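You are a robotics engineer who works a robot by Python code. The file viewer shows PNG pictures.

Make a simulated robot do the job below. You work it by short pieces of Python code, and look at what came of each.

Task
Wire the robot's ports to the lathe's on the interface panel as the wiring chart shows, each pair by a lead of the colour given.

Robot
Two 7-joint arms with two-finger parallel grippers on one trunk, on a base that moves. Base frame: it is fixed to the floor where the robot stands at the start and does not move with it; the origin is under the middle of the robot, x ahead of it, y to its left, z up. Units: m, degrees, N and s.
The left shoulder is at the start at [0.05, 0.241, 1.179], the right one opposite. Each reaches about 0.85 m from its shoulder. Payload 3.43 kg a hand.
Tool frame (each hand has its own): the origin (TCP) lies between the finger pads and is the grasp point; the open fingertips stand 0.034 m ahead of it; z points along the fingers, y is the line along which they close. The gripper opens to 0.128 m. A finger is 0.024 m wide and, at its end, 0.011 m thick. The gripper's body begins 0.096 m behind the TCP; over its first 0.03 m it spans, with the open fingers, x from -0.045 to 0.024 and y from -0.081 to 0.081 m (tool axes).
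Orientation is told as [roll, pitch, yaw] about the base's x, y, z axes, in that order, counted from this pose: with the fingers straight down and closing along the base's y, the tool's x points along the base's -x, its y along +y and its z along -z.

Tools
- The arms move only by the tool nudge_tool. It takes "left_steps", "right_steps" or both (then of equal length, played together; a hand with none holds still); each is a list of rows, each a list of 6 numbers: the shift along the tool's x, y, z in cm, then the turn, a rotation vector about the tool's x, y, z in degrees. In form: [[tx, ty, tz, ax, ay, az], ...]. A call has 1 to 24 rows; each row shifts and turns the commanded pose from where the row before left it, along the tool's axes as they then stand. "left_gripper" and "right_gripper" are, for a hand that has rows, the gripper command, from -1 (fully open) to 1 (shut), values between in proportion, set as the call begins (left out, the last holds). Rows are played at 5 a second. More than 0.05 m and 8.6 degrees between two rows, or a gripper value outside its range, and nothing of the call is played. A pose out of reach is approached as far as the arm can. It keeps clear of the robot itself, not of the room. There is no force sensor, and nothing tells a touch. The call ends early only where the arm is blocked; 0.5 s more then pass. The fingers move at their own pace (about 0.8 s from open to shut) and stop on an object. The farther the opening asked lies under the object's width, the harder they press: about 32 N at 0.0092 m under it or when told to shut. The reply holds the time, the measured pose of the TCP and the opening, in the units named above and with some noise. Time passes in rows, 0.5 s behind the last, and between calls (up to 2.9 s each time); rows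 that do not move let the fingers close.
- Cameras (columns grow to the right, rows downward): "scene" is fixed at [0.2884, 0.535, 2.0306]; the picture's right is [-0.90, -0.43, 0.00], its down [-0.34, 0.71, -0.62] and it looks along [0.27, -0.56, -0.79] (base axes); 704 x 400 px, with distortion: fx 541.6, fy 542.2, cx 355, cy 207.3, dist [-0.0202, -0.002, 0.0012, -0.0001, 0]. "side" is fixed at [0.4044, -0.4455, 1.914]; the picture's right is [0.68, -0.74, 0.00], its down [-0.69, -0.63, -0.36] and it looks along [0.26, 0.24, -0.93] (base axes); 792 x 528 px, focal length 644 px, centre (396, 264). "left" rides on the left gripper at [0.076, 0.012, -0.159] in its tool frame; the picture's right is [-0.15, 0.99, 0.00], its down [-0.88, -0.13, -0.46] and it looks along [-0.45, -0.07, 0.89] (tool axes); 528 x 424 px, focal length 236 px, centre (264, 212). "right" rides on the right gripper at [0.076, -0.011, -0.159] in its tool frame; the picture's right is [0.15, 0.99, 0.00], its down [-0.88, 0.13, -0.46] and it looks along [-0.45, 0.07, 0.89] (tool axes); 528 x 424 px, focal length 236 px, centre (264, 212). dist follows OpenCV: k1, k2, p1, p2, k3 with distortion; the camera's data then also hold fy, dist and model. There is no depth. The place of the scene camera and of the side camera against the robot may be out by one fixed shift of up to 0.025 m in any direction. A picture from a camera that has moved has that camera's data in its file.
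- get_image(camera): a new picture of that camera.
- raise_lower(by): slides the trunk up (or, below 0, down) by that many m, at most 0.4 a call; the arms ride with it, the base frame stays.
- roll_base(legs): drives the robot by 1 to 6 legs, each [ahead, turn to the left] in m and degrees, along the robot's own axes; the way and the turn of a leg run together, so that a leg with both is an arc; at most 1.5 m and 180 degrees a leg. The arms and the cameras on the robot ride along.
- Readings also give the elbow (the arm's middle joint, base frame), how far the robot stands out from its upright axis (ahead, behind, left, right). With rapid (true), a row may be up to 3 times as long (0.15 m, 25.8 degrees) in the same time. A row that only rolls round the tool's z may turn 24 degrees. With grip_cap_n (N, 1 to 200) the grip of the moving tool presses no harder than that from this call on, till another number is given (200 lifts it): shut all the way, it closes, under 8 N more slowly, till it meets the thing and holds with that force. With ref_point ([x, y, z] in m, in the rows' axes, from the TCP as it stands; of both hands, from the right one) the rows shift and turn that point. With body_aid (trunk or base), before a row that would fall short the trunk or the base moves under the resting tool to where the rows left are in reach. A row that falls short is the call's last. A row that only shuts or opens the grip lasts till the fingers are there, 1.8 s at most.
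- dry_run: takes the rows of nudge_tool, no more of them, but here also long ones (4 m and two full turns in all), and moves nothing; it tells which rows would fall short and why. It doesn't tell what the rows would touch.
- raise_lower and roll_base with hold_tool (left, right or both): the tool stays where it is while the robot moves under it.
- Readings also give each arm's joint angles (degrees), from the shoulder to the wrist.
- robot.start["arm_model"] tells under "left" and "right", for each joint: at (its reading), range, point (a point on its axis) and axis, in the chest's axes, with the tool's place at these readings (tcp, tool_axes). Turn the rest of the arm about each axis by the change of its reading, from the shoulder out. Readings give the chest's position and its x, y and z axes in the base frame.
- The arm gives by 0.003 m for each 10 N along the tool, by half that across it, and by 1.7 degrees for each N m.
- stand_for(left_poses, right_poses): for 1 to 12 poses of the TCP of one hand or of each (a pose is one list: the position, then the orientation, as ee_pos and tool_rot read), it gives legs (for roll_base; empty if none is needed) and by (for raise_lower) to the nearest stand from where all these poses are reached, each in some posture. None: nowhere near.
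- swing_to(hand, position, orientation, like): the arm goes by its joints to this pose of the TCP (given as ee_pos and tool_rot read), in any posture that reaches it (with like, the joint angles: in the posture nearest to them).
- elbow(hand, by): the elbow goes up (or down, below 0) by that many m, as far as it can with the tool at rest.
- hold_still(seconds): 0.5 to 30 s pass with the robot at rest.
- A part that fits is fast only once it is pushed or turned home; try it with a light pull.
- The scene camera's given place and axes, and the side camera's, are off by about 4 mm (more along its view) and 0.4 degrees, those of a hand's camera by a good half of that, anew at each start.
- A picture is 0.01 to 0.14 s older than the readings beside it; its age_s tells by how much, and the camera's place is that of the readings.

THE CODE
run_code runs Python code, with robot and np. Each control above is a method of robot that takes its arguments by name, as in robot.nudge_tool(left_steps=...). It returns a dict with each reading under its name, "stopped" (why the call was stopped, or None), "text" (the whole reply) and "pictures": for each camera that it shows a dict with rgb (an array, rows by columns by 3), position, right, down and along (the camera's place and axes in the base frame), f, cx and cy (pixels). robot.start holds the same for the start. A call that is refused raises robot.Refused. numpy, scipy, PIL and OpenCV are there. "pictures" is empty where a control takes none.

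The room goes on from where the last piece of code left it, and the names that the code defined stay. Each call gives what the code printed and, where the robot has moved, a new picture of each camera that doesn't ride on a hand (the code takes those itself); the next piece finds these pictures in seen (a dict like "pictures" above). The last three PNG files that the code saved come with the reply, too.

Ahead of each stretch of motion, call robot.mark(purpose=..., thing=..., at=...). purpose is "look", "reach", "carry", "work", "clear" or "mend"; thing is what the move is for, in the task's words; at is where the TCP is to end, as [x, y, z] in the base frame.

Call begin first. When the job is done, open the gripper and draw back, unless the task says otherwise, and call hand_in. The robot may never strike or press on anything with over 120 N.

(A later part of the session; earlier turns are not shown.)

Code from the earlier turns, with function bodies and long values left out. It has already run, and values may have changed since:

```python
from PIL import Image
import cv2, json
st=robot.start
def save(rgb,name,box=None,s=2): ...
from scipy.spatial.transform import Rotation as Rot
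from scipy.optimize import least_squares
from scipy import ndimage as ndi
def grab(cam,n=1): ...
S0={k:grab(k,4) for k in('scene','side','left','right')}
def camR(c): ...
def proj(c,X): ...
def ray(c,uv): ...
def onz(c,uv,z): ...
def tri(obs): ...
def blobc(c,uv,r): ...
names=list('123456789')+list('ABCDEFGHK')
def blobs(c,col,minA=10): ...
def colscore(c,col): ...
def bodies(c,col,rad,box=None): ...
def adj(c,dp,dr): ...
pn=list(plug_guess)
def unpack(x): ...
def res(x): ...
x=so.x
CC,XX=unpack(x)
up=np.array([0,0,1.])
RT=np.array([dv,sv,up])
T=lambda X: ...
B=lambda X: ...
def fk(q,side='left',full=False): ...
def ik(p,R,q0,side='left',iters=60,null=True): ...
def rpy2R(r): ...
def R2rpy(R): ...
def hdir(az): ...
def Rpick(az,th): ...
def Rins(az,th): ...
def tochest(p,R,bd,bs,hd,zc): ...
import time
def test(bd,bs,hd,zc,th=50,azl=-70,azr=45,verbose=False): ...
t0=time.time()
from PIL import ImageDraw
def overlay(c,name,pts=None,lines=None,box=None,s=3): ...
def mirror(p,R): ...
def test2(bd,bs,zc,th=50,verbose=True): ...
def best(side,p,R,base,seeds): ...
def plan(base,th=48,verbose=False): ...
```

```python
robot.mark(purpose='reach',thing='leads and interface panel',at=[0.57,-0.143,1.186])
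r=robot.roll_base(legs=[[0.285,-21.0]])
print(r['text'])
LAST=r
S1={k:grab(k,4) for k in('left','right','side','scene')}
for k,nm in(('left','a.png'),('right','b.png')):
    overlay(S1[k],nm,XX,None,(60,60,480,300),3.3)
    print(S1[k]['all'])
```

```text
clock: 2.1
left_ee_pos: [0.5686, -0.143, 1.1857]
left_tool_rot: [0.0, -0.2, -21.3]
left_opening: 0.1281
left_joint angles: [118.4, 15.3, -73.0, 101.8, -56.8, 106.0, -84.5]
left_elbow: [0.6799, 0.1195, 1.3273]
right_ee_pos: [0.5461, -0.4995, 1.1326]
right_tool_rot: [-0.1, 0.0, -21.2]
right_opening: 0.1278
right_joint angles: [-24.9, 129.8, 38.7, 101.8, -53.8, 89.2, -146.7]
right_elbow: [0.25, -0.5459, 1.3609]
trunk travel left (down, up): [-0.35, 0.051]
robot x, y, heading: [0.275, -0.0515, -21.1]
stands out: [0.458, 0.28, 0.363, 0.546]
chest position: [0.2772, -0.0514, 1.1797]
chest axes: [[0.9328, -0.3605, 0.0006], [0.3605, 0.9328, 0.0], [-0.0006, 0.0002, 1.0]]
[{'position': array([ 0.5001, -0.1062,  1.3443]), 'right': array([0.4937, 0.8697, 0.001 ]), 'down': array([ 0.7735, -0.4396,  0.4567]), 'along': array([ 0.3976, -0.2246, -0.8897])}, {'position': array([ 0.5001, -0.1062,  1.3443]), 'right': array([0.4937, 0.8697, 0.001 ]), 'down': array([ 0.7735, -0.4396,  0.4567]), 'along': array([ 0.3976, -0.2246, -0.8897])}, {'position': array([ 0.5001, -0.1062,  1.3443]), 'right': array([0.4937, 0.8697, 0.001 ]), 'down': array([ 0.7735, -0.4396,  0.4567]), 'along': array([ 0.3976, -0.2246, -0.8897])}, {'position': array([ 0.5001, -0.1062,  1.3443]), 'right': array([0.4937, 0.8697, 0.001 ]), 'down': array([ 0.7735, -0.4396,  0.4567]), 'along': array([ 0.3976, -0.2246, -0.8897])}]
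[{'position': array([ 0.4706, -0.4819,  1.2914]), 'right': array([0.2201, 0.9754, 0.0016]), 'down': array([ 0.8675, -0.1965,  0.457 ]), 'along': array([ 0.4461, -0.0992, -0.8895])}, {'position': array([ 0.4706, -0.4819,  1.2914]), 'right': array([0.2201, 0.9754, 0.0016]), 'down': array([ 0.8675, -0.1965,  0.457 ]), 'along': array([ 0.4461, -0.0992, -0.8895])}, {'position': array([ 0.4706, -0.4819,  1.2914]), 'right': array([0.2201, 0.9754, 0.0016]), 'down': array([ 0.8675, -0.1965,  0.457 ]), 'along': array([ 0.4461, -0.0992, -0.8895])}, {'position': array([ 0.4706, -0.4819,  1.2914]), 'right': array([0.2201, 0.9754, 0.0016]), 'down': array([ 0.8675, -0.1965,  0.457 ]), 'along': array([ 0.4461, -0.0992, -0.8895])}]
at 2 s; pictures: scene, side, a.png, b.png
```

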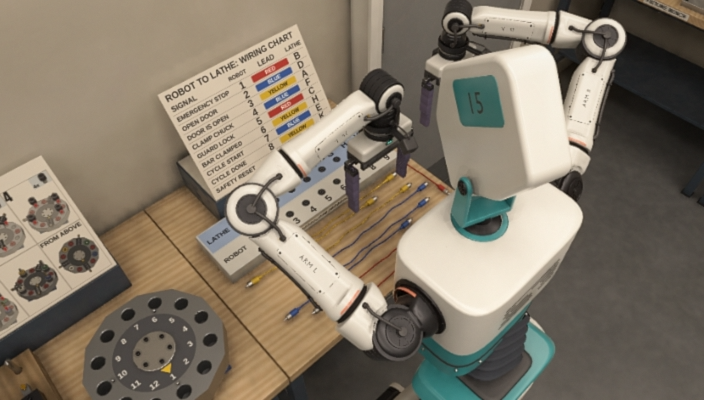

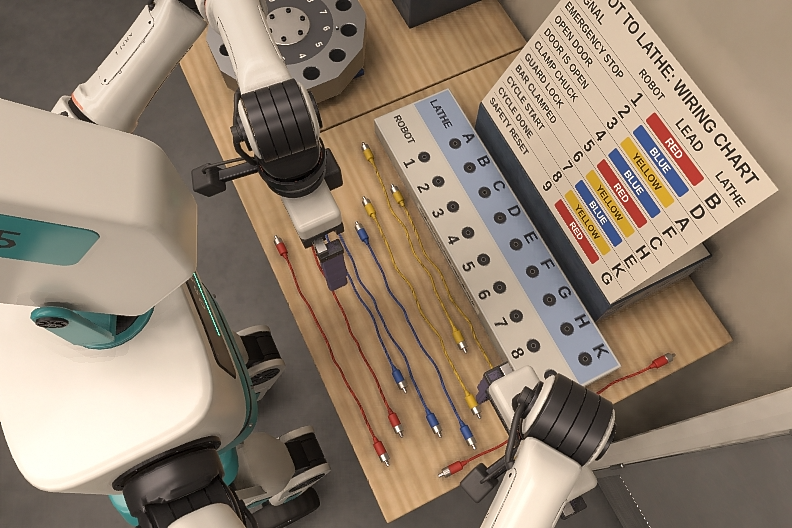

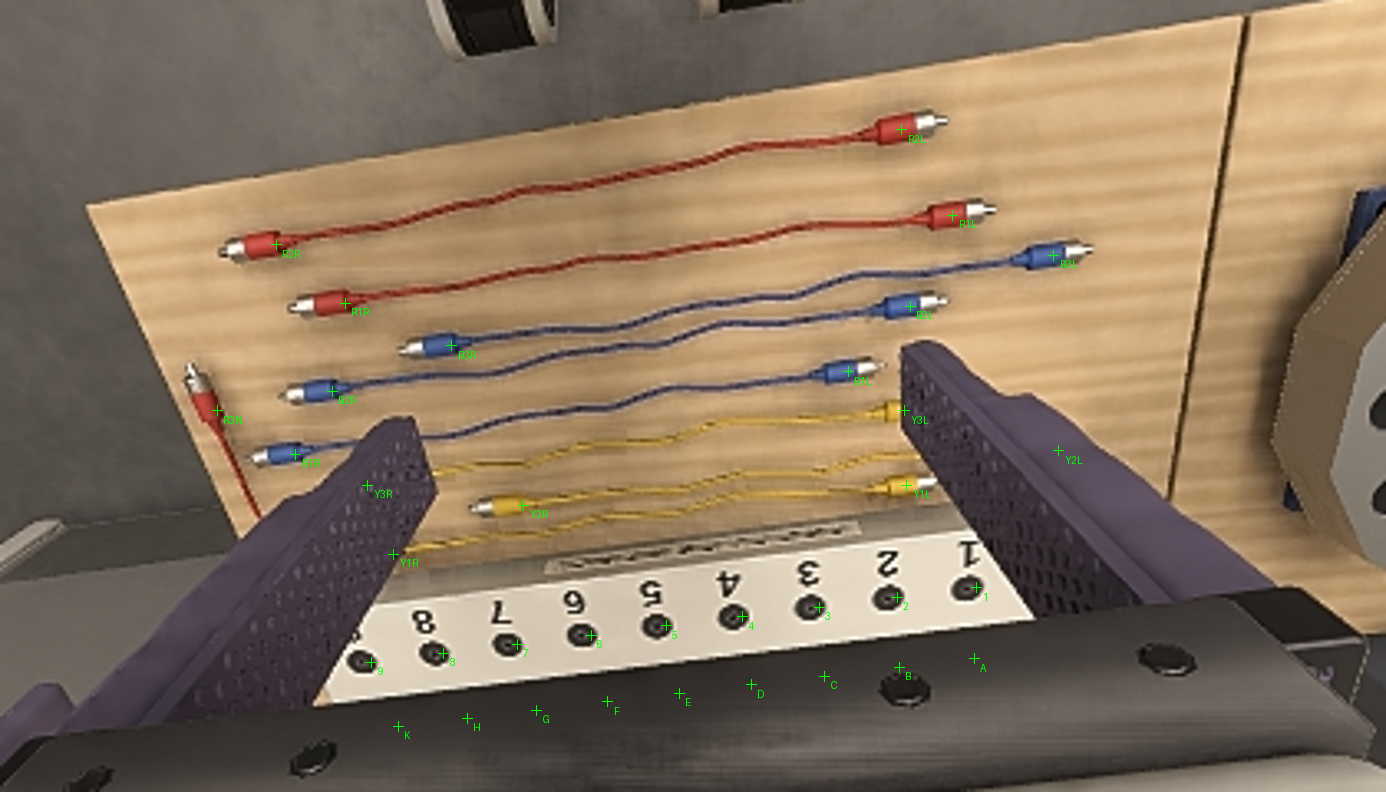

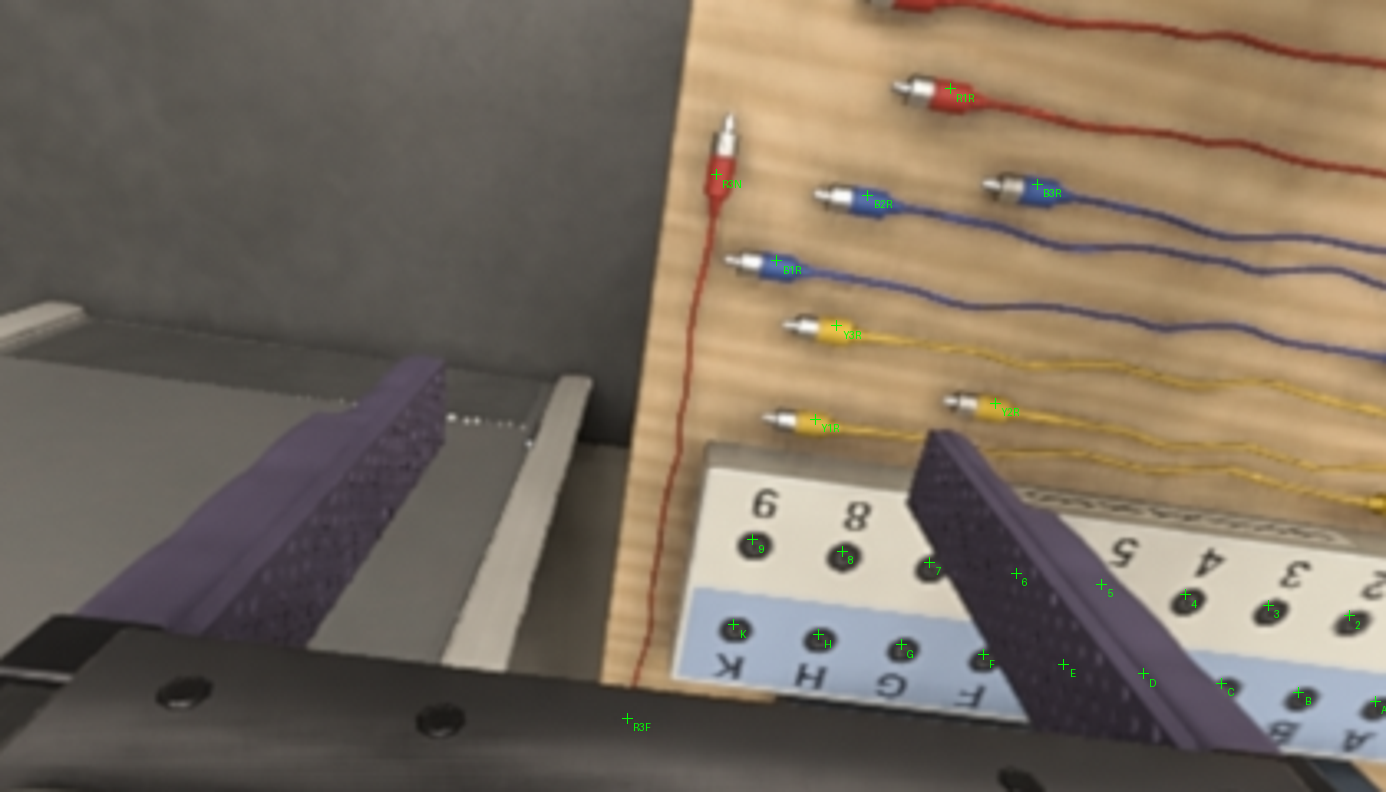

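```python
for side in('left','right'):
    for rr,S in((st,S0),(LAST,S1)):
        p=np.array(rr[side+'_ee_pos']); R=rpy2R(rr[side+'_tool_rot']); c=S[side]
        print(side,R.T@(c['position']-p),(camR(c)@R).ravel())
print(LAST.keys(),list(LAST['pictures']))
def grid(c,name,box,s=12):
    im=overlay(c,None,box=box,s=s); d=ImageDraw.Draw(im)
    for u in range(box[0],box[2]):
        if u%5==0: d.line([(u+.5-box[0])*s,0,(u+.5-box[0])*s,8],fill=(0,255,0)); d.text(((u+.5-box[0])*s+2,8),str(u),fill=(0,255,0))
    for v in range(box[1],box[3]):
        if v%5==0: d.line([0,(v+.5-box[1])*s,8,(v+.5-box[1])*s],fill=(0,255,0)); d.text((10,(v+.5-box[1])*s-5),str(v),fill=(0,255,0))
    for u in range(box[0],box[2]):
        for v in range(box[1],box[3]):
            if u%5==0 and v%5==0: d.point(((u+.5-box[0])*s,(v+.5-box[1])*s),fill=(0,255,0))
    if name: im.save(name)
    return im
def tile(ims,name,cols=2):
    w=max(i.width for i in ims);h=max(i.height for i in ims); rows=(len(ims)+cols-1)//cols
    o=Image.new('RGB',(w*cols,h*rows))
    for k,i in enumerate(ims): o.paste(i,((k%cols)*w,(k//cols)*h))
    o.save(name)
tile([grid(S1['left'],None,(155,175,210,230)),grid(S1['left'],None,(320,152,375,207)),grid(S1['right'],None,(155,160,210,215)),grid(S1['right'],None,(325,180,380,235))],'a.png')
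overlay(S1['left'],'b.png',None,None,(220,200,370,262),9)
```

```text
left [ 0.0776  0.012  -0.159 ] [-0.1459  0.9893  0.0018 -0.8812 -0.1291 -0.4549 -0.4498 -0.0679  0.8906]
left [ 0.0766  0.0094 -0.1589] [-0.144   0.9896 -0.0005 -0.8819 -0.1286 -0.4536 -0.4489 -0.0649  0.8912]
right [ 0.0763 -0.0114 -0.1584] [ 0.1445  0.9895 -0.     -0.8801  0.1285 -0.4571 -0.4523  0.0661  0.8894]
right [ 0.0768 -0.0112 -0.1588] [ 0.1475  0.9891 -0.0033 -0.8798  0.1297 -0.4572 -0.4518  0.0704  0.8893]
dict_keys(['stopped', 'text', 'clock', 'left_ee_pos', 'left_tool_rot', 'left_opening', 'left_joint angles', 'left_elbow', 'right_ee_pos', 'right_tool_rot', 'right_opening', 'right_joint angles', 'right_elbow', 'trunk travel left (down, up)', 'robot x, y, heading', 'stands out', 'chest position', 'chest axes', 'pictures']) []
at 2 s; pictures: a.png, b.png
```

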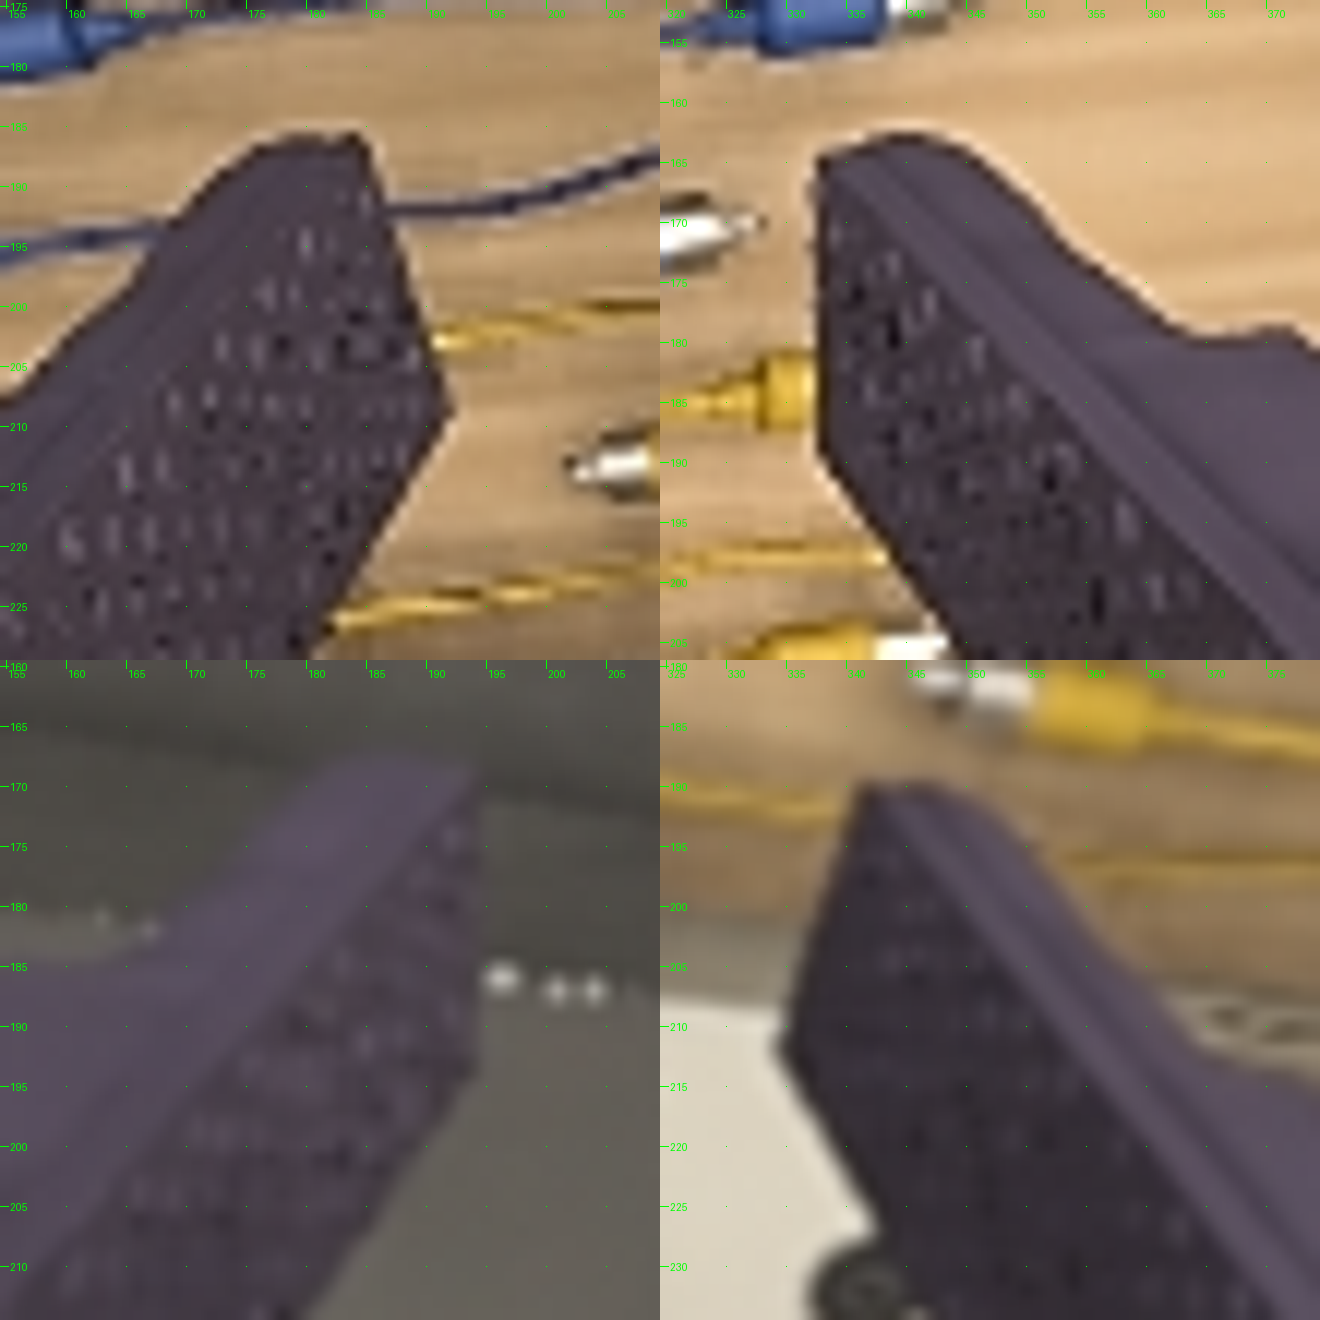

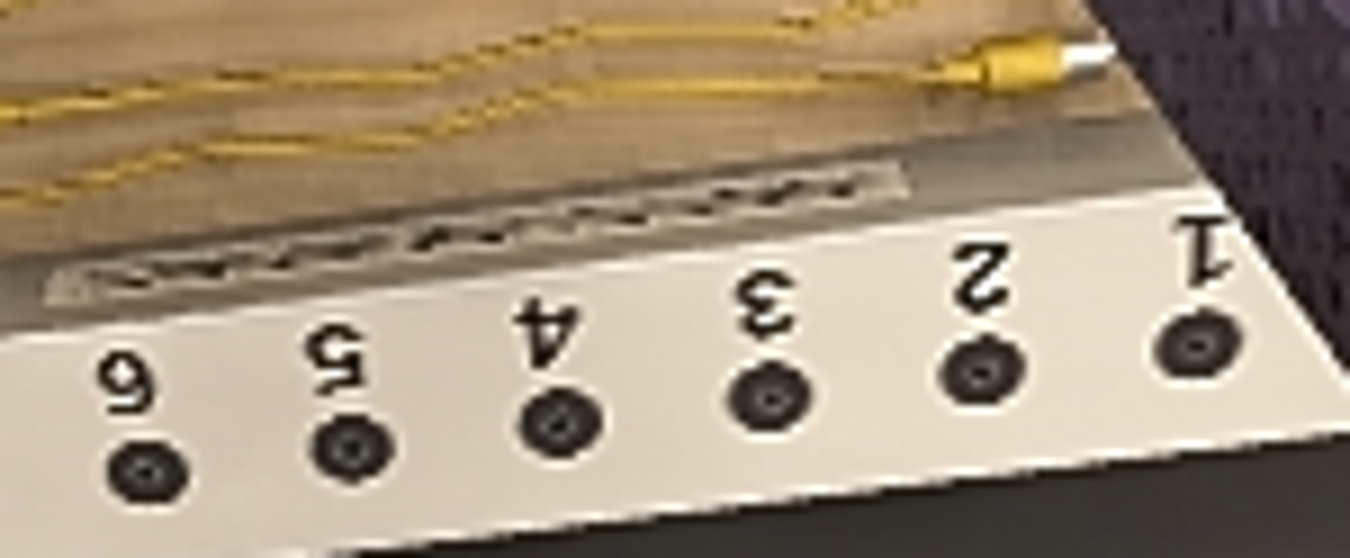

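```python
def orth(M):
    U,_,V=np.linalg.svd(M); return U@V
NOM={}
for side,sg in(('left',1),('right',-1)):
    al=np.array([-.4507,-sg*.0673,.890]); al/=np.linalg.norm(al); ri=np.array([-sg*.1465,.9892,0]); ri-=al*(ri@al); ri/=np.linalg.norm(ri)
    NOM[side]=(np.array([.0765,sg*.0113,-.1588]),np.array([ri,np.cross(al,ri),al]))
def tcp_of(c,side):
    pm,Rm=NOM[side]; R=camR(c).T@Rm; return c['position']-R@pm,R
def toolcam(c,side,d):
    pm,Rm=NOM[side]; Rm2=Rm@Rot.from_rotvec(d[3:]).as_matrix().T
    o={k:c[k] for k in('f','cx','cy','rgb') if k in c}; o.update(position=pm+d[:3],right=Rm2[0],down=Rm2[1],along=Rm2[2]); return o
def truecam(c,side,d):
    p,R=tcp_of(c,side); o=toolcam(c,side,d)
    o['position']=p+R@o['position']
    for k in('right','down','along'): o[k]=R@o[k]
    return o
def sockfit(c,X,rad=.0105,show=False):
    """centre of a dark disc, measured on the panel's plane; returns the pixel of the centre, the radius, the rms"""
    g=(c['f32'] if 'f32' in c else c['rgb'].astype(float)).mean(2); X=np.array(X,float)
    a=np.radians(np.arange(0,360,10)); U=np.c_[np.cos(a),np.sin(a),0*a]; rs=np.linspace(rad*.55,rad*1.45,37); ok=None
    for it in range(4):
        Pn=(X+rs[None,:,None]*U[:,None,:]).reshape(-1,3); uv=proj(c,Pn)
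        v=ndi.map_coordinates(g,[uv[:,1],uv[:,0]],order=3,mode='nearest').reshape(len(a),-1)
        lo=np.median(v[:,:4]); hi=np.median(v[:,-3:]); th=(lo+hi)/2; E=[]
        for i in range(len(a)):
            k=np.nonzero((v[i,:-1]<th)&(v[i,1:]>=th))[0]
            if len(k) and v[i,k[-1]:].max()>lo+.85*(hi-lo):
                k=k[np.argmin(abs(rs[k]-rad))]; E.append(X[:2]+U[i,:2]*(rs[k]+(rs[1]-rs[0])*(th-v[i,k])/(v[i,k+1]-v[i,k])))
        E=np.array(E)
        if len(E)<12 or hi-lo<25: return None
        s=least_squares(lambda p:(np.linalg.norm(E-p[:2],axis=1)-p[2])*1e3,np.r_[X[:2],rad],loss='cauchy',f_scale=.25,x_scale=.001)
        X[:2]=s.x[:2]
    inl=np.abs(s.fun)<.6
    return dict(uv=proj(c,X)[0],X=X,r=s.x[2],n=int(inl.sum()),rms=float(np.sqrt((s.fun[inl]**2).mean())) if inl.any() else 9)
FT={'left':[((184.9,185.3),(.012,-1)),((192.3,208.6),(-.012,-1)),((332.4,164.3),(.012,1)),((332.5,189.5),(-.012,1))],
    'right':[((194.2,168.6),(.012,-1)),((194.4,193.6),(-.012,-1)),((341.2,189.3),(.012,1)),((334.0,212.0),(-.012,1))]}
MD={}
for side in FT:
    f=lambda d:np.r_[np.concatenate([(proj(toolcam(S1[side],side,d),[a,b*.064,.034])[0]-uv)/.4 for uv,(a,b) in FT[side]]),d[:3]/.0025,d[3:]/np.radians(.25)]
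    s=least_squares(f,np.zeros(6),x_scale=.001); MD[side]=s.x; print(side,s.x[:3],np.degrees(s.x[3:]),s.fun[:8]*.4)
tc=toolcam(S1['left'],'left',MD['left'])
for uv in[(340,162.5),(346,164.5),(355,174),(363,180),(371,178.5),(375,181),(400,205),(430,228),(447,239)]:
    d=ray(tc,uv); X=tc['position']+d*(.012-tc['position'][0])/d[0]; print(uv,'thick',round(X[1]-.064,4),'from tip',round(.034-X[2],4))
for side in FT:
    c=truecam(S1[side],side,MD[side]); c['f32']=S1[side]['f32']
    for n in names:
        o=sockfit(c,XX[n])
        if o: print(side,n,T(o['X']-XX[n]),round(o['r'],4),o['n'],round(o['rms'],2))
```

```text
left [-0.002   0.0035 -0.0016] [-0.1483 -0.1583 -0.065 ] [-0.078  -0.4835  0.2813  0.4792 -0.193  -0.5064  0.0966  0.6101]
right [ 0.0012 -0.0028 -0.001 ] [ 0.0905 -0.0562  0.1221] [ 0.307  -0.4983 -0.1999  0.5036  0.0996 -0.6276 -0.2946  0.6603]
(340, 162.5) thick 0.0066 from tip -0.0005
(346, 164.5) thick 0.0093 from tip 0.0069
(355, 174) thick 0.0083 from tip 0.031
(363, 180) thick 0.0091 from tip 0.0442
(371, 178.5) thick 0.0147 from tip 0.0435
(375, 181) thick 0.0152 from tip 0.0486
(400, 205) thick 0.0131 from tip 0.0843
(430, 228) thick 0.0141 from tip 0.1075
(447, 239) thick 0.0153 from tip 0.1163
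left 1 [ 0.0052 -0.0004  0.    ] 0.0112 31 0.21
left 2 [ 0.005  -0.0008  0.    ] 0.0111 33 0.27
left 3 [ 0.005  -0.0012  0.    ] 0.0112 33 0.22
left 4 [ 0.0049 -0.0014  0.    ] 0.0113 34 0.27
left 5 [ 0.0045 -0.002   0.    ] 0.0112 30 0.22
left 6 [ 0.0044 -0.0022  0.    ] 0.0111 32 0.21
left 7 [ 0.0046 -0.0027  0.    ] 0.011 34 0.25
left 8 [ 0.0043 -0.003   0.    ] 0.0111 30 0.21
left 9 [ 0.0038 -0.0033  0.    ] 0.0112 32 0.27
right 2 [0.0062 0.0021 0.    ] 0.0106 33 0.32
right 3 [0.0058 0.0014 0.    ] 0.0105 36 0.25
right 4 [0.0056 0.0008 0.    ] 0.0106 36 0.15
right 7 [ 0.0048 -0.0008  0.    ] 0.0103 22 0.11
right 8 [ 0.0044 -0.0011  0.    ] 0.0106 36 0.18
right 9 [ 0.0041 -0.0014  0.    ] 0.0105 32 0.22
right B [0.0066 0.0017 0.    ] 0.0106 36 0.27
right F [ 0.0055 -0.0009  0.    ] 0.0101 21 0.27
right G [ 0.005  -0.0009  0.    ] 0.0105 36 0.21
right H [ 0.0048 -0.0015  0.    ] 0.0105 32 0.17
right K [ 0.0046 -0.0019  0.    ] 0.0106 31 0.19
at 2 s; pictures: none, as the robot has not moved
```

```python
VIEWS=[]   # dict(cam,c,obs=[(name,uv,sigma)])
def addview(cam,c,ctrue,sock=names,plugs=(),rad=2.0,verbose=False):
    ctrue=dict(ctrue); ctrue['f32']=c['f32']; obs=[]
    for n in sock:
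        uv=proj(ctrue,XX[n])[0]; h,w=c['rgb'].shape[:2]
        if not(8<uv[0]<w-8 and 8<uv[1]<h-8) or (XX[n]-ctrue['position'])@ctrue['along']<.05: continue
        o=sockfit(ctrue,XX[n],.0108)
        if o and o['n']>=28 and abs(o['r']-.0108)<.0009 and np.linalg.norm(o['X']-XX[n])<.009: obs.append((n,o['uv'],.12))
    for col in set(n[0].lower() for n in plugs):
        b=bodies(c,col,rad)
        for n in plugs:
            if n[0].lower()==col and len(b):
                e=np.linalg.norm(b[:,:2]-proj(ctrue,XX[n])[0],axis=1); i=e.argmin()
                if e[i]<5: obs.append((n,b[i,:2],1. if col=='y' else .5))
    VIEWS.append(dict(cam=cam,c=c,obs=obs)); print(cam,[o[0] for o in obs])
addview('side',S0['side'],CC['side'],plugs=[n for n in pn if n!='R2R'],rad=2.7)
addview('scene',S0['scene'],CC['scene'],plugs=pn,rad=1.9)
addview('left',S0['left'],truecam(S0['left'],'left',MD['left']),sock=[],plugs=['R2R','R2L','R3N'],rad=1.7)
addview('right',S0['right'],truecam(S0['right'],'right',MD['right']),sock=[],plugs=['R2R','R1R','B1R','B2R','B3R','B1L','Y1R','Y2R','Y3R'])
addview('left',S1['left'],truecam(S1['left'],'left',MD['left']),sock=list('123456789'),plugs=[n for n in pn if n not in('Y3L','Y2L','Y3R','Y1R','R3F')],rad=2.0)
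addview('right',S1['right'],truecam(S1['right'],'right',MD['right']),sock=list('23489BGHK'),plugs=['R1R','B1R','B2R','B3R','Y1R','Y2R','Y3R','R3N'],rad=2.2)
class G: pass
def bundle(verbose=True,posesd=(.0004,.06)):
    global XX,CC,MD,BX
    hv=[i for i,v in enumerate(VIEWS) if v['cam'] in MD]; nh=len(hv); o0=35+2*len(pn)
    def unp(x):
        C={cam:adj(S0[cam],x[3+6*i:6+6*i]+x[:3],x[6+6*i:9+6*i]) for i,cam in enumerate(('side','scene'))}
        M={'left':x[15:21],'right':x[21:27]}
        zp,zs,x0,y0,an,pit,gap=x[27:34]
        d_=np.array([np.cos(an),np.sin(an),0]); s_=np.array([-np.sin(an),np.cos(an),0])
        X={n:np.array([x0,y0,zs])-s_*pit*(i%9-4)+d_*gap*(i//9) for i,n in enumerate(names)}
        for i,n in enumerate(pn): X[n]=np.array([x[35+2*i],x[36+2*i],zp])
        return C,M,X
    def rs(x,split=False):
        C,M,X=unp(x); r=[]
        for i,v in enumerate(VIEWS):
            if v['cam'] in C: c=C[v['cam']]
            else:
                k=o0+6*hv.index(i); c=adj(truecam(v['c'],v['cam'],M[v['cam']]),x[k:k+3],x[k+3:k+6])
            if v['obs']: r.append(((proj(c,np.array([X[o[0]] for o in v['obs']]))-np.array([o[1] for o in v['obs']]))/np.array([o[2] for o in v['obs']])[:,None]).ravel())
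            else: r.append(np.zeros(1))
        if split: return r
        r.append(x[:3]/.014)
        for i in range(4): r+=[x[3+6*i:6+6*i]/(.004 if i<2 else .0025),x[6+6*i:9+6*i]/np.radians(.35 if i<2 else .25)]
        for side in FT:
            tc=toolcam(S1[side],side,M[side])
            r+=[(proj(tc,[np.sign(a)*x[34],b*.064,.034])[0]-uv)/.35 for uv,(a,b) in FT[side]]
        e=x[o0:].reshape(-1,6); r+=[e[:,:3].ravel()/posesd[0],e[:,3:].ravel()/np.radians(posesd[1])]
        return np.concatenate(r)
    x0=np.r_[BX[:o0],np.zeros(6*nh)]
    s=least_squares(rs,x0,loss='soft_l1',x_scale=.001,max_nfev=40); BX=s.x
    CC,MD,XX=unp(s.x)
    if verbose:
        sd=np.sqrt(np.diag(np.linalg.inv(s.jac.T@s.jac)))
        for k,m in(('left',15),('right',21)): print(k,s.x[m:m+3]*1e3,np.degrees(s.x[m+3:m+6]),'sd',sd[m:m+3]*1e3,np.degrees(sd[m+3:m+6]))
        print('zp zs x0 y0 an pit gap fw',s.x[27:35],np.degrees(s.x[31]),'sd mm',sd[27:35]*1e3,'T5',T(XX['5']))
        for i,(v,r) in enumerate(zip(VIEWS,rs(s.x,True))):
            e=s.x[o0+6*hv.index(i):][:6] if i in hv else np.zeros(6)
            print(i,v['cam'],len(v['obs']),round(float(np.sqrt((r**2).mean())),2),np.round(e[:3]*1e3,2),np.round(np.degrees(e[3:]),2))
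BX=np.r_[x[:15],MD['left'],MD['right'],x[27:34],.0115,x[34:]]
bundle()
for n in pn: print(n,T(XX[n]))
```

```text
side ['1', '2', '3', '4', '5', '6', '7', '8', '9', 'A', 'B', 'C', 'D', 'E', 'F', 'G', 'H', 'K', 'R1L', 'R1R', 'R2L', 'R3N', 'R3F', 'B1L', 'B1R', 'B2L', 'B2R', 'B3L', 'B3R', 'Y1L', 'Y1R', 'Y2L', 'Y2R', 'Y3L', 'Y3R']
scene ['1', '2', '3', '4', '5', '6', '7', '8', '9', 'A', 'B', 'C', 'D', 'E', 'F', 'G', 'H', 'K', 'R1L', 'R1R', 'R2L', 'R2R', 'R3N', 'R3F', 'B1L', 'B1R', 'B2L', 'B2R', 'B3L', 'B3R', 'Y1L', 'Y1R', 'Y2L', 'Y2R', 'Y3L', 'Y3R']
left ['R2R', 'R2L', 'R3N']
right ['R2R', 'R1R', 'B1R', 'B2R', 'B3R', 'B1L', 'Y1R', 'Y2R', 'Y3R']
left ['1', '2', '3', '4', '5', '6', '7', '8', '9', 'R1L', 'R1R', 'R2L', 'R2R', 'R3N', 'B1L', 'B1R', 'B2L', 'B2R', 'B3L', 'B3R', 'Y1L', 'Y2R']
right ['2', '3', '4', '8', '9', 'B', 'G', 'H', 'K', 'R1R', 'R3N', 'B1R', 'B2R', 'B3R', 'Y1R', 'Y2R', 'Y3R']
left [-2.1634  3.5176 -1.4056] [-0.1514 -0.1615 -0.034 ] sd [0.5502 0.4759 0.524 ] [0.1074 0.1504 0.0893]
right [ 1.0887 -2.5673 -0.8825] [ 0.1779 -0.0457  0.0706] sd [0.5463 0.3914 0.5441] [0.0852 0.1422 0.091 ]
zp zs x0 y0 an pit gap fw [ 0.8466  0.8812  0.7949 -0.281  -0.3707  0.056   0.0641  0.0115] -21.23670473413923 sd mm [1.4051 1.371  1.227  0.6216 1.5954 0.1391 0.2055 0.1248] T5 [0.8428 0.0233 0.8812]
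0 side 35 0.32 [0. 0. 0.] [0. 0. 0.]
1 scene 36 0.48 [0. 0. 0.] [0. 0. 0.]
2 left 3 0.78 [ 0.05 -0.07  0.05] [-0.01 -0.02 -0.02]
3 right 9 0.21 [ 0.05 -0.15  0.05] [-0.03 -0.01 -0.01]
4 left 22 0.37 [ 0.06  0.19 -0.03] [ 0.03 -0.    0.02]
5 right 17 0.43 [-0.17  0.03 -0.07] [0.01 0.02 0.02]
Y1L [0.7724 0.2092 0.8466]
Y1R [ 0.772  -0.1719  0.8466]
Y2L [0.7614 0.3138 0.8466]
Y2R [ 0.7463 -0.0664  0.8466]
Y3L [0.7151 0.2077 0.8466]
Y3R [ 0.7139 -0.1722  0.8466]
B1L [0.6816 0.1713 0.8466]
B1R [ 0.683  -0.2139  0.8466]
B2L [0.6439 0.2125 0.8466]
B2R [ 0.6428 -0.1725  0.8466]
B3L [0.6256 0.301  0.8466]
B3R [ 0.6245 -0.0842  0.8466]
R1L [0.5924 0.2391 0.8466]
R1R [ 0.5877 -0.1435  0.8466]
R2L [0.5403 0.2092 0.8466]
R2R [ 0.547  -0.1733  0.8466]
R3N [ 0.6439 -0.2548  0.8466]
R3F [ 1.0269 -0.2586  0.8466]
at 2 s; pictures: none, as the robot has not moved
```

```python
an=BX[31]; dv=np.array([np.cos(an),np.sin(an),0]); sv=np.array([-np.sin(an),np.cos(an),0]); RT=np.array([dv,sv,up])
def tcam(c,cam):
    o=truecam(c,cam,MD[cam]) if cam in MD else dict(CC[cam]); o['rgb']=c['rgb']
    if 'f32' in c: o['f32']=c['f32']
    return o
def rect(c,O,ex,ey,xr=(-.04,.04),yr=(-.02,.02),s=12000,gridmm=5):
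    xs=np.arange(xr[0],xr[1],1/s); ys=np.arange(yr[0],yr[1],1/s); Xg,Yg=np.meshgrid(xs,ys)
    uv=proj(c,(O+Xg[...,None]*ex+Yg[...,None]*ey).reshape(-1,3)).reshape(*Xg.shape,2).astype(np.float32)
    im=Image.fromarray(cv2.remap(c['rgb'],uv[...,0],uv[...,1],cv2.INTER_CUBIC)); d=ImageDraw.Draw(im)
    if gridmm:
      for a in range(int(np.ceil(xr[0]*1e3/gridmm)),int(xr[1]*1e3/gridmm)+1):
        for b in range(int(np.ceil(yr[0]*1e3/gridmm)),int(yr[1]*1e3/gridmm)+1):
            u=(a*gridmm*1e-3-xr[0])*s; v=(b*gridmm*1e-3-yr[0])*s; k=4 if a==0 or b==0 else 1
            d.line([u-k,v,u+k,v],fill=(0,255,0)); d.line([u,v-k,u,v+k],fill=(0,255,0))
            if b==int(np.ceil(yr[0]*1e3/gridmm)) and a%2==0: d.text((u+2,v+4),str(a*gridmm),fill=(0,255,0))
    return im
cl=tcam(S1['left'],'left'); cr=tcam(S1['right'],'right'); cs=tcam(S0['side'],'side')
tile([rect(cl,XX['R2L'],sv,dv,s=9000),rect(cl,XX['B1L'],sv,dv,s=9000),rect(cr,XX['R1R'],-sv,-dv,s=9000),rect(cr,XX['B2R'],-sv,-dv,s=9000),rect(cs,XX['R1R'],-sv,-dv,s=9000),rect(cs,XX['Y1R'],-sv,-dv,s=9000),rect(cs,XX['8'],-sv,-dv,s=9000),rect(cl,XX['4'],-sv,-dv,s=9000)],'a.png')
rect(cs,B([.76,.03,.847]),-sv,-dv,(-.36,.33),(-.22,.27),2000,0).save('b.png')
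for uv in[(250+373/3-.5,70+150/3-.5),(250+860/3-.5,70+1019/3-.5),(250+1111/3-.5,70+887/3-.5)]: print(T(onz(cs,uv,BX[28])))
```

```text
[0.795  0.3616 0.8812]
[ 0.795  -0.2332  0.8812]
[ 0.9519 -0.2324  0.8812]
at 2 s; pictures: a.png, b.png
```

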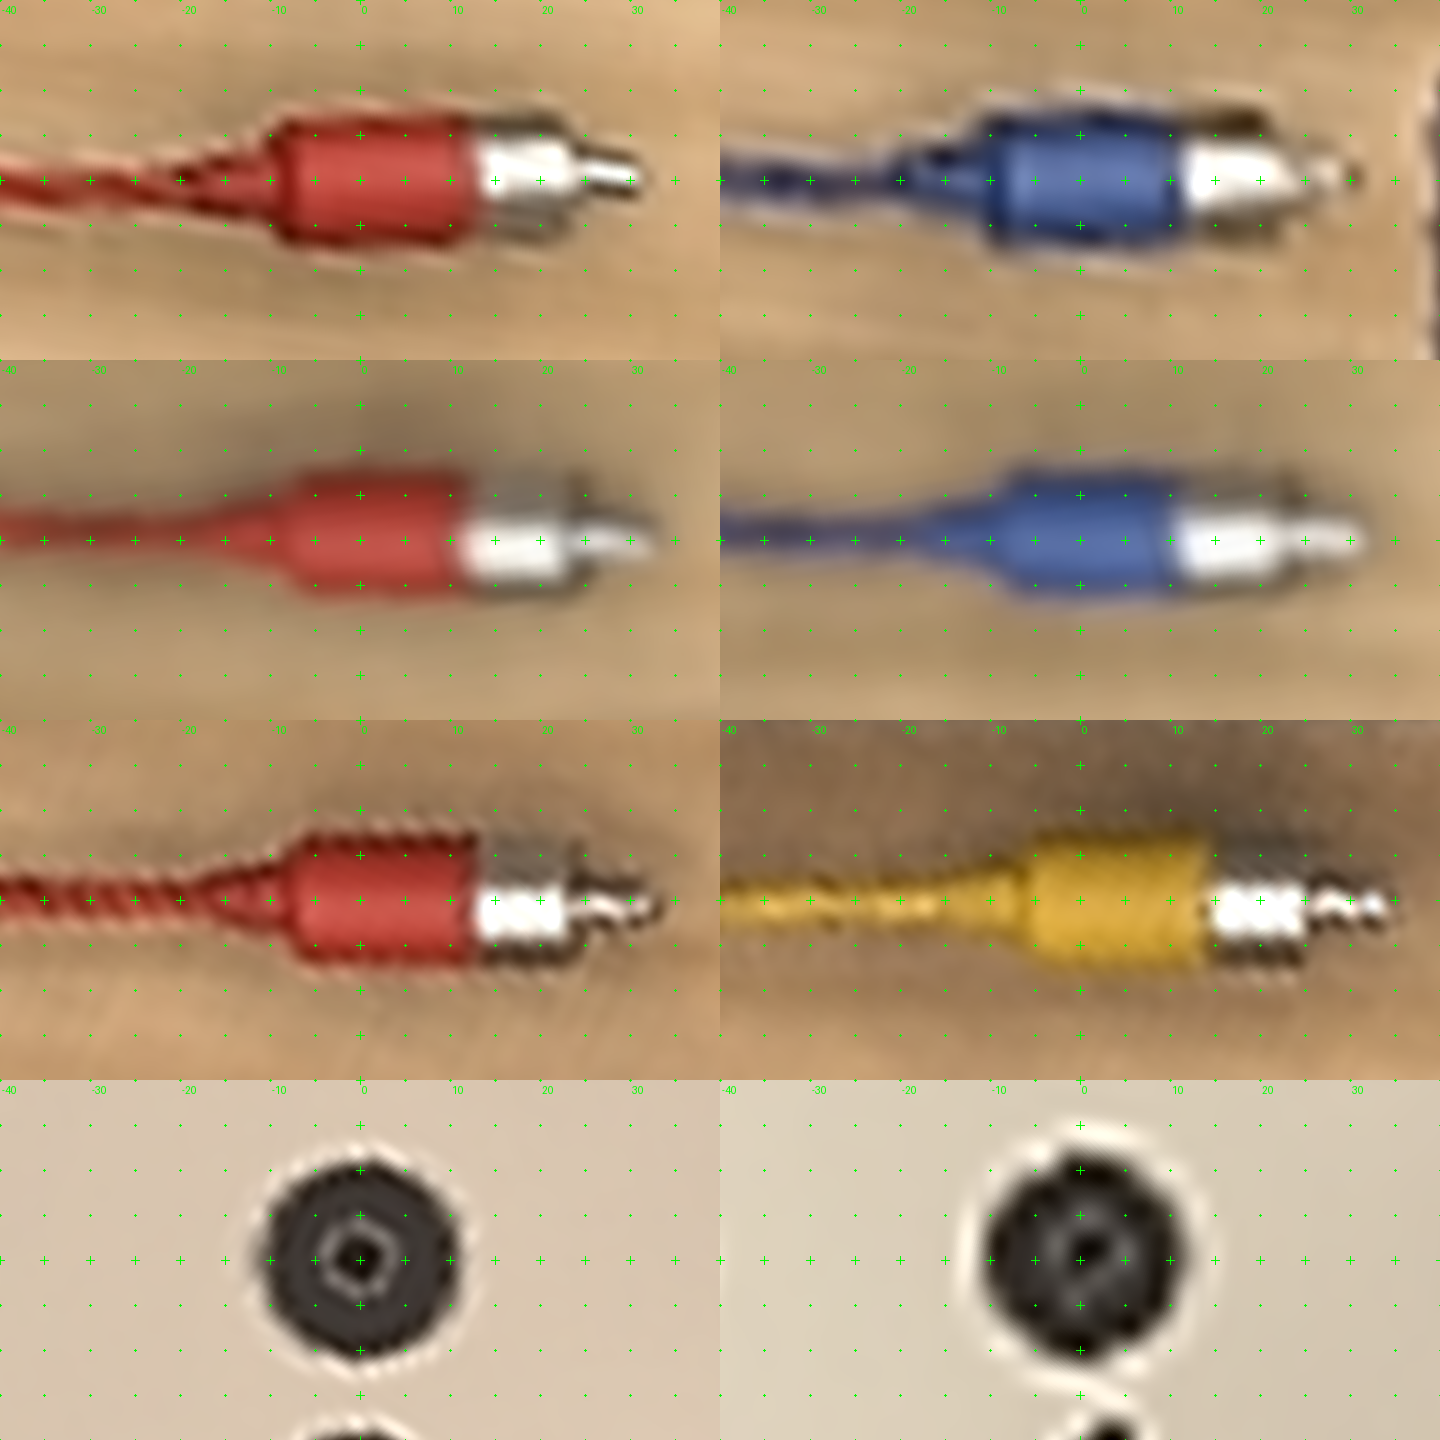

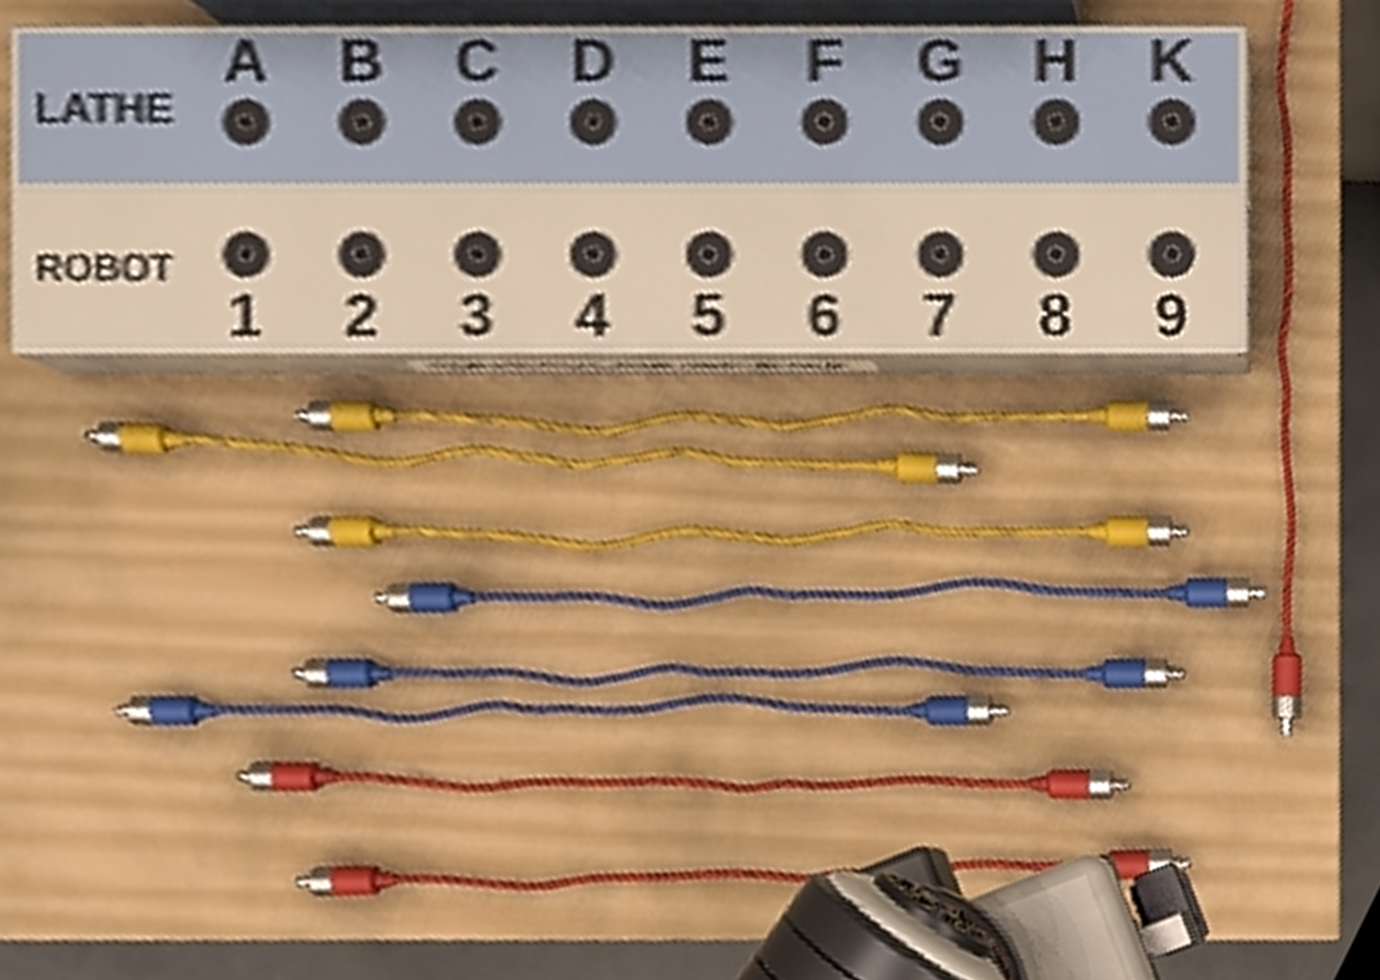

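```python
from scipy.spatial.transform import Slerp
GP=np.array([0,0,.034])   # fingertip centre in the tool frame
def dense(way,ref=GP,smooth=.8):
    """way: list of (tcp,R); straight legs of the fingertip with rounded corners"""
    g=[p+R@ref for p,R in way]; Rs=Rot.from_matrix(np.array([R for p,R in way]))
    L=[max(np.linalg.norm(g[i+1]-g[i])/.04,(Rs[i+1]*Rs[i].inv()).magnitude()/np.radians(8),1e-3) for i in range(len(way)-1)]
    u=np.r_[0,np.cumsum(L)]; t=np.linspace(0,u[-1],400)
    Gd=np.array([np.interp(t,u,[x[k] for x in g]) for k in range(3)]).T; q=Slerp(u,Rs)(t).as_quat()
    for i in range(1,len(q)):
        if q[i]@q[i-1]<0: q[i]*=-1
    if len(way)>2 and smooth>0:
        sg=smooth/u[-1]*400; n=min(399,int(4*sg)+1)
        f=lambda A:ndi.gaussian_filter1d(np.pad(A,((n,n),(0,0)),mode='reflect',reflect_type='odd'),sg,axis=0,mode='nearest')[n:-n]
        G2=f(Gd); q2=f(q); w=np.linspace(0,1,400)[:,None]
        Gd=G2+(1-w)*(Gd[0]-G2[0])+w*(Gd[-1]-G2[-1]); q=q2+(1-w)*(q[0]-q2[0])+w*(q[-1]-q2[-1])
    RR=Rot.from_quat(q); Pd=Gd-RR.apply(ref)
    return Pd,RR
def cost(Pd,RR,vmax=.046,wmax=8.2):
    return np.r_[0,np.cumsum(np.maximum(np.linalg.norm(np.diff(Pd,axis=0),axis=1)/vmax,np.degrees((RR[1:]*RR[:-1].inv()).magnitude())/wmax)+1e-9)]
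def profile(n):
    v=np.ones(n)
    if n>=3: v[0]=.6; v[-1]=.4
    if n>=6: v[0]=.5; v[1]=.9; v[-2]=.7; v[-1]=.3
    return np.r_[0,np.cumsum(v)]
def nrows(c):
    n=1
    while profile(n)[-1]<c: n+=1
    return n
def sample(Pd,RR,n,vmax=.046):
    c=cost(Pd,RR,vmax); pr=profile(n); idx=np.interp(pr/pr[-1]*c[-1],c,np.arange(len(c)))
    Rs=Slerp(np.arange(len(c)),RR)(idx).as_matrix(); Ps=np.array([np.interp(idx,np.arange(len(c)),Pd[:,k]) for k in range(3)]).T
    return list(zip(Ps,Rs))
def torows(ps):
    return [[float(v) for v in np.r_[R0_.T@(p1-p0)*100,Rot.from_matrix(R0_.T@R1).as_rotvec(degrees=True)]] for (p0,R0_),(p1,R1) in zip(ps[:-1],ps[1:])]
CUR={s:tcp_of(S1[s],s) for s in('left','right')}; IM={s:S1[s] for s in('left','right')}
def mkpaths(W,vmax=.046,smooth=.8,nmin=1):
    D={s:dense([CUR[s]]+list(w),smooth=smooth) for s,w in W.items()}
    n=max([nrows(cost(*d,vmax)[-1]) for d in D.values()]+[nmin])
    return {s:sample(*d,n,vmax) for s,d in D.items()}
def dry(W,**k):
    PS=mkpaths(W,**k); a={}
    for s,ps in PS.items():
        if len(ps)>25: ps=[ps[int(round(i))] for i in np.linspace(0,len(ps)-1,25)]
        a[s+'_steps']=torows(ps)
    r=robot.dry_run(**a); print('rows',len(list(PS.values())[0])-1,r['text']); return r
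def pose_tip(G_,R): return (np.asarray(G_)-R@GP,R)
READY={'left':pose_tip(B([.70,.35,1.04]),Rpick(-90,45)),'right':pose_tip(B([.70,-.29,1.04]),Rpick(90,45))}
def back(pose,dist,dz=0): return (pose[0]-pose[1][:,2]*dist+up*dz,pose[1])
def grasp_pose(S,az,th,roll=0,yaw=0,side_off=0,depth=.0058,behind=.0105):
    """S: the point on the plug's axis where body meets sleeve"""
    a=hdir(az); R=Rpick(az,th); low=S-a*behind-up*depth
    p=low-R@np.array([-.0115,0,.034]); C=S-a*behind
    Q=Rot.from_rotvec(up*np.radians(yaw)).as_matrix()@Rot.from_rotvec(a*np.radians(roll)).as_matrix()
    return (C+Q@(p-C)+side_off*dv,Q@R)
g=grasp_pose(XX['Y1R']-sv*.0135,-90,45)
pre=back(g,.035,.03)
r=dry({'left':[pre]}); print(r.keys())
r=dry({'right':[READY['right']]})
r=dry({'left':[pre],'right':[READY['right']]})
base=(*T([.2772,-.0514,0])[:2],np.degrees(np.arctan2(-.3605,.9328)-an),1.1797); print(base)
print(ik(*tochest(*READY['right'],*base),[50,70,-70,100,-80,50,-50],'right'))
print(ik(*tochest(*READY['right'],*base),LAST['right_joint angles'],'right'))
```

```text
rows 14 every row is in reach
dict_keys(['stopped', 'text', 'every row is in reach', 'pictures'])
rows 14 every row is in reach
rows 14 every row is in reach
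(np.float64(0.2769940860300498), np.float64(0.05249834572991193), np.float64(0.10664125175649096), 1.1797)
(array([ 71.1627,  78.2116, -57.8668,  85.1221, -50.0305,  95.6118, -76.8468]), np.float64(1.8637453863572433e-16), np.float64(19.38817140937337))
(array([-27.1906, 113.9683,  14.2236,  85.1284, -21.2744,  80.4149, -97.7452]), np.float64(5.819179684454136e-16), np.float64(33.0317421344989))
at 2 s; pictures: scene, side
```

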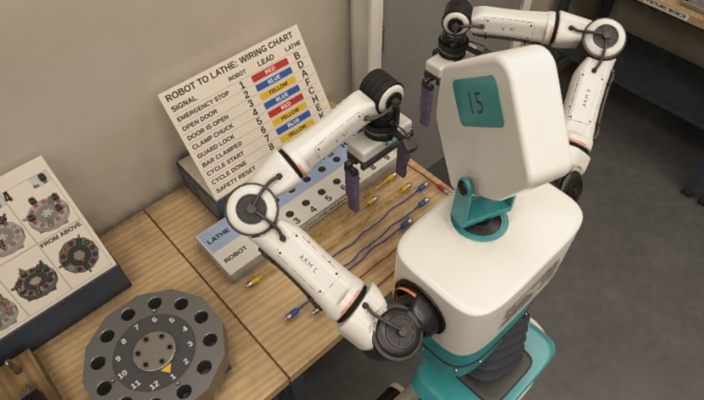

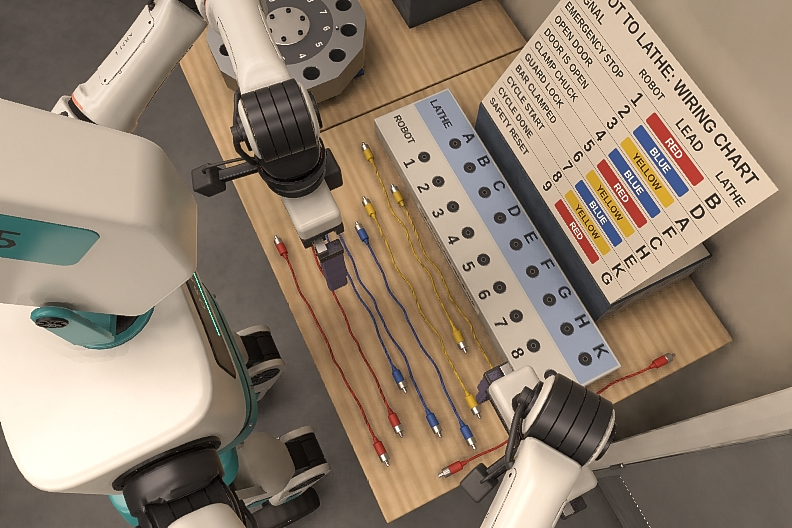

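```python
def chain(W):
    n=max(len(w) for w in W.values()); a={}
    for s,w in W.items():
        ps=[CUR[s]]+list(w); ps+=[ps[-1]]*(n+1-len(ps)); a[s+'_steps']=torows(ps)
    r=robot.dry_run(**a); print(r['text']); return r
def ins_pose(n,az,th,h=0.0):
    R=Rins(az,th); return (XX[n]+up*(.022+h)-R@np.array([-.0115,0,.034])-hdir(az)*(-.0058),R)
gL=grasp_pose(XX['Y1L']+sv*.011,90,45); gR=g
chain({'left':[READY['left']],'right':[READY['right'],back(gL,.03,.03),gL,back(gL,0,.08),ins_pose('H',15,45,.05),ins_pose('H',15,45),back(ins_pose('H',15,45),.08),READY['right']]})
g2=grasp_pose(XX['Y2L']+sv*.011,90,45)
chain({'left':[READY['left'],pose_tip(B([.70,.42,1.06]),Rpick(-90,45))],'right':[READY['right'],back(g2,.03,.03),g2,back(g2,0,.08),ins_pose('3',25,45,.05),ins_pose('3',25,45),back(ins_pose('3',25,45),.08),READY['right']]})
chain({'right':[READY['right']],'left':[pre,gR,back(gR,0,.08),ins_pose('6',-20,45,.05),ins_pose('6',-20,45),back(ins_pose('6',-20,45),.08),READY['left']]})
```

```text
right hand would fall short: row 2, 3, 4, 5 (row 2: joint 1, 2 at its end (1 is at the shoulder); short by 0.157 m and 0.0 degrees; another posture of the arm reaches the last pose; with body_aid the robot looks for a place from which the rows are in reach)
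right hand would fall short: row 2, 3, 4, 5, 6, 7, 8 (row 2: joint 1, 2 at its end (1 is at the shoulder); short by 0.244 m and 0.0 degrees; another posture of the arm reaches the last pose; with body_aid the robot looks for a place from which the rows are in reach)
every row is in reach
at 2 s; pictures: scene, side
```

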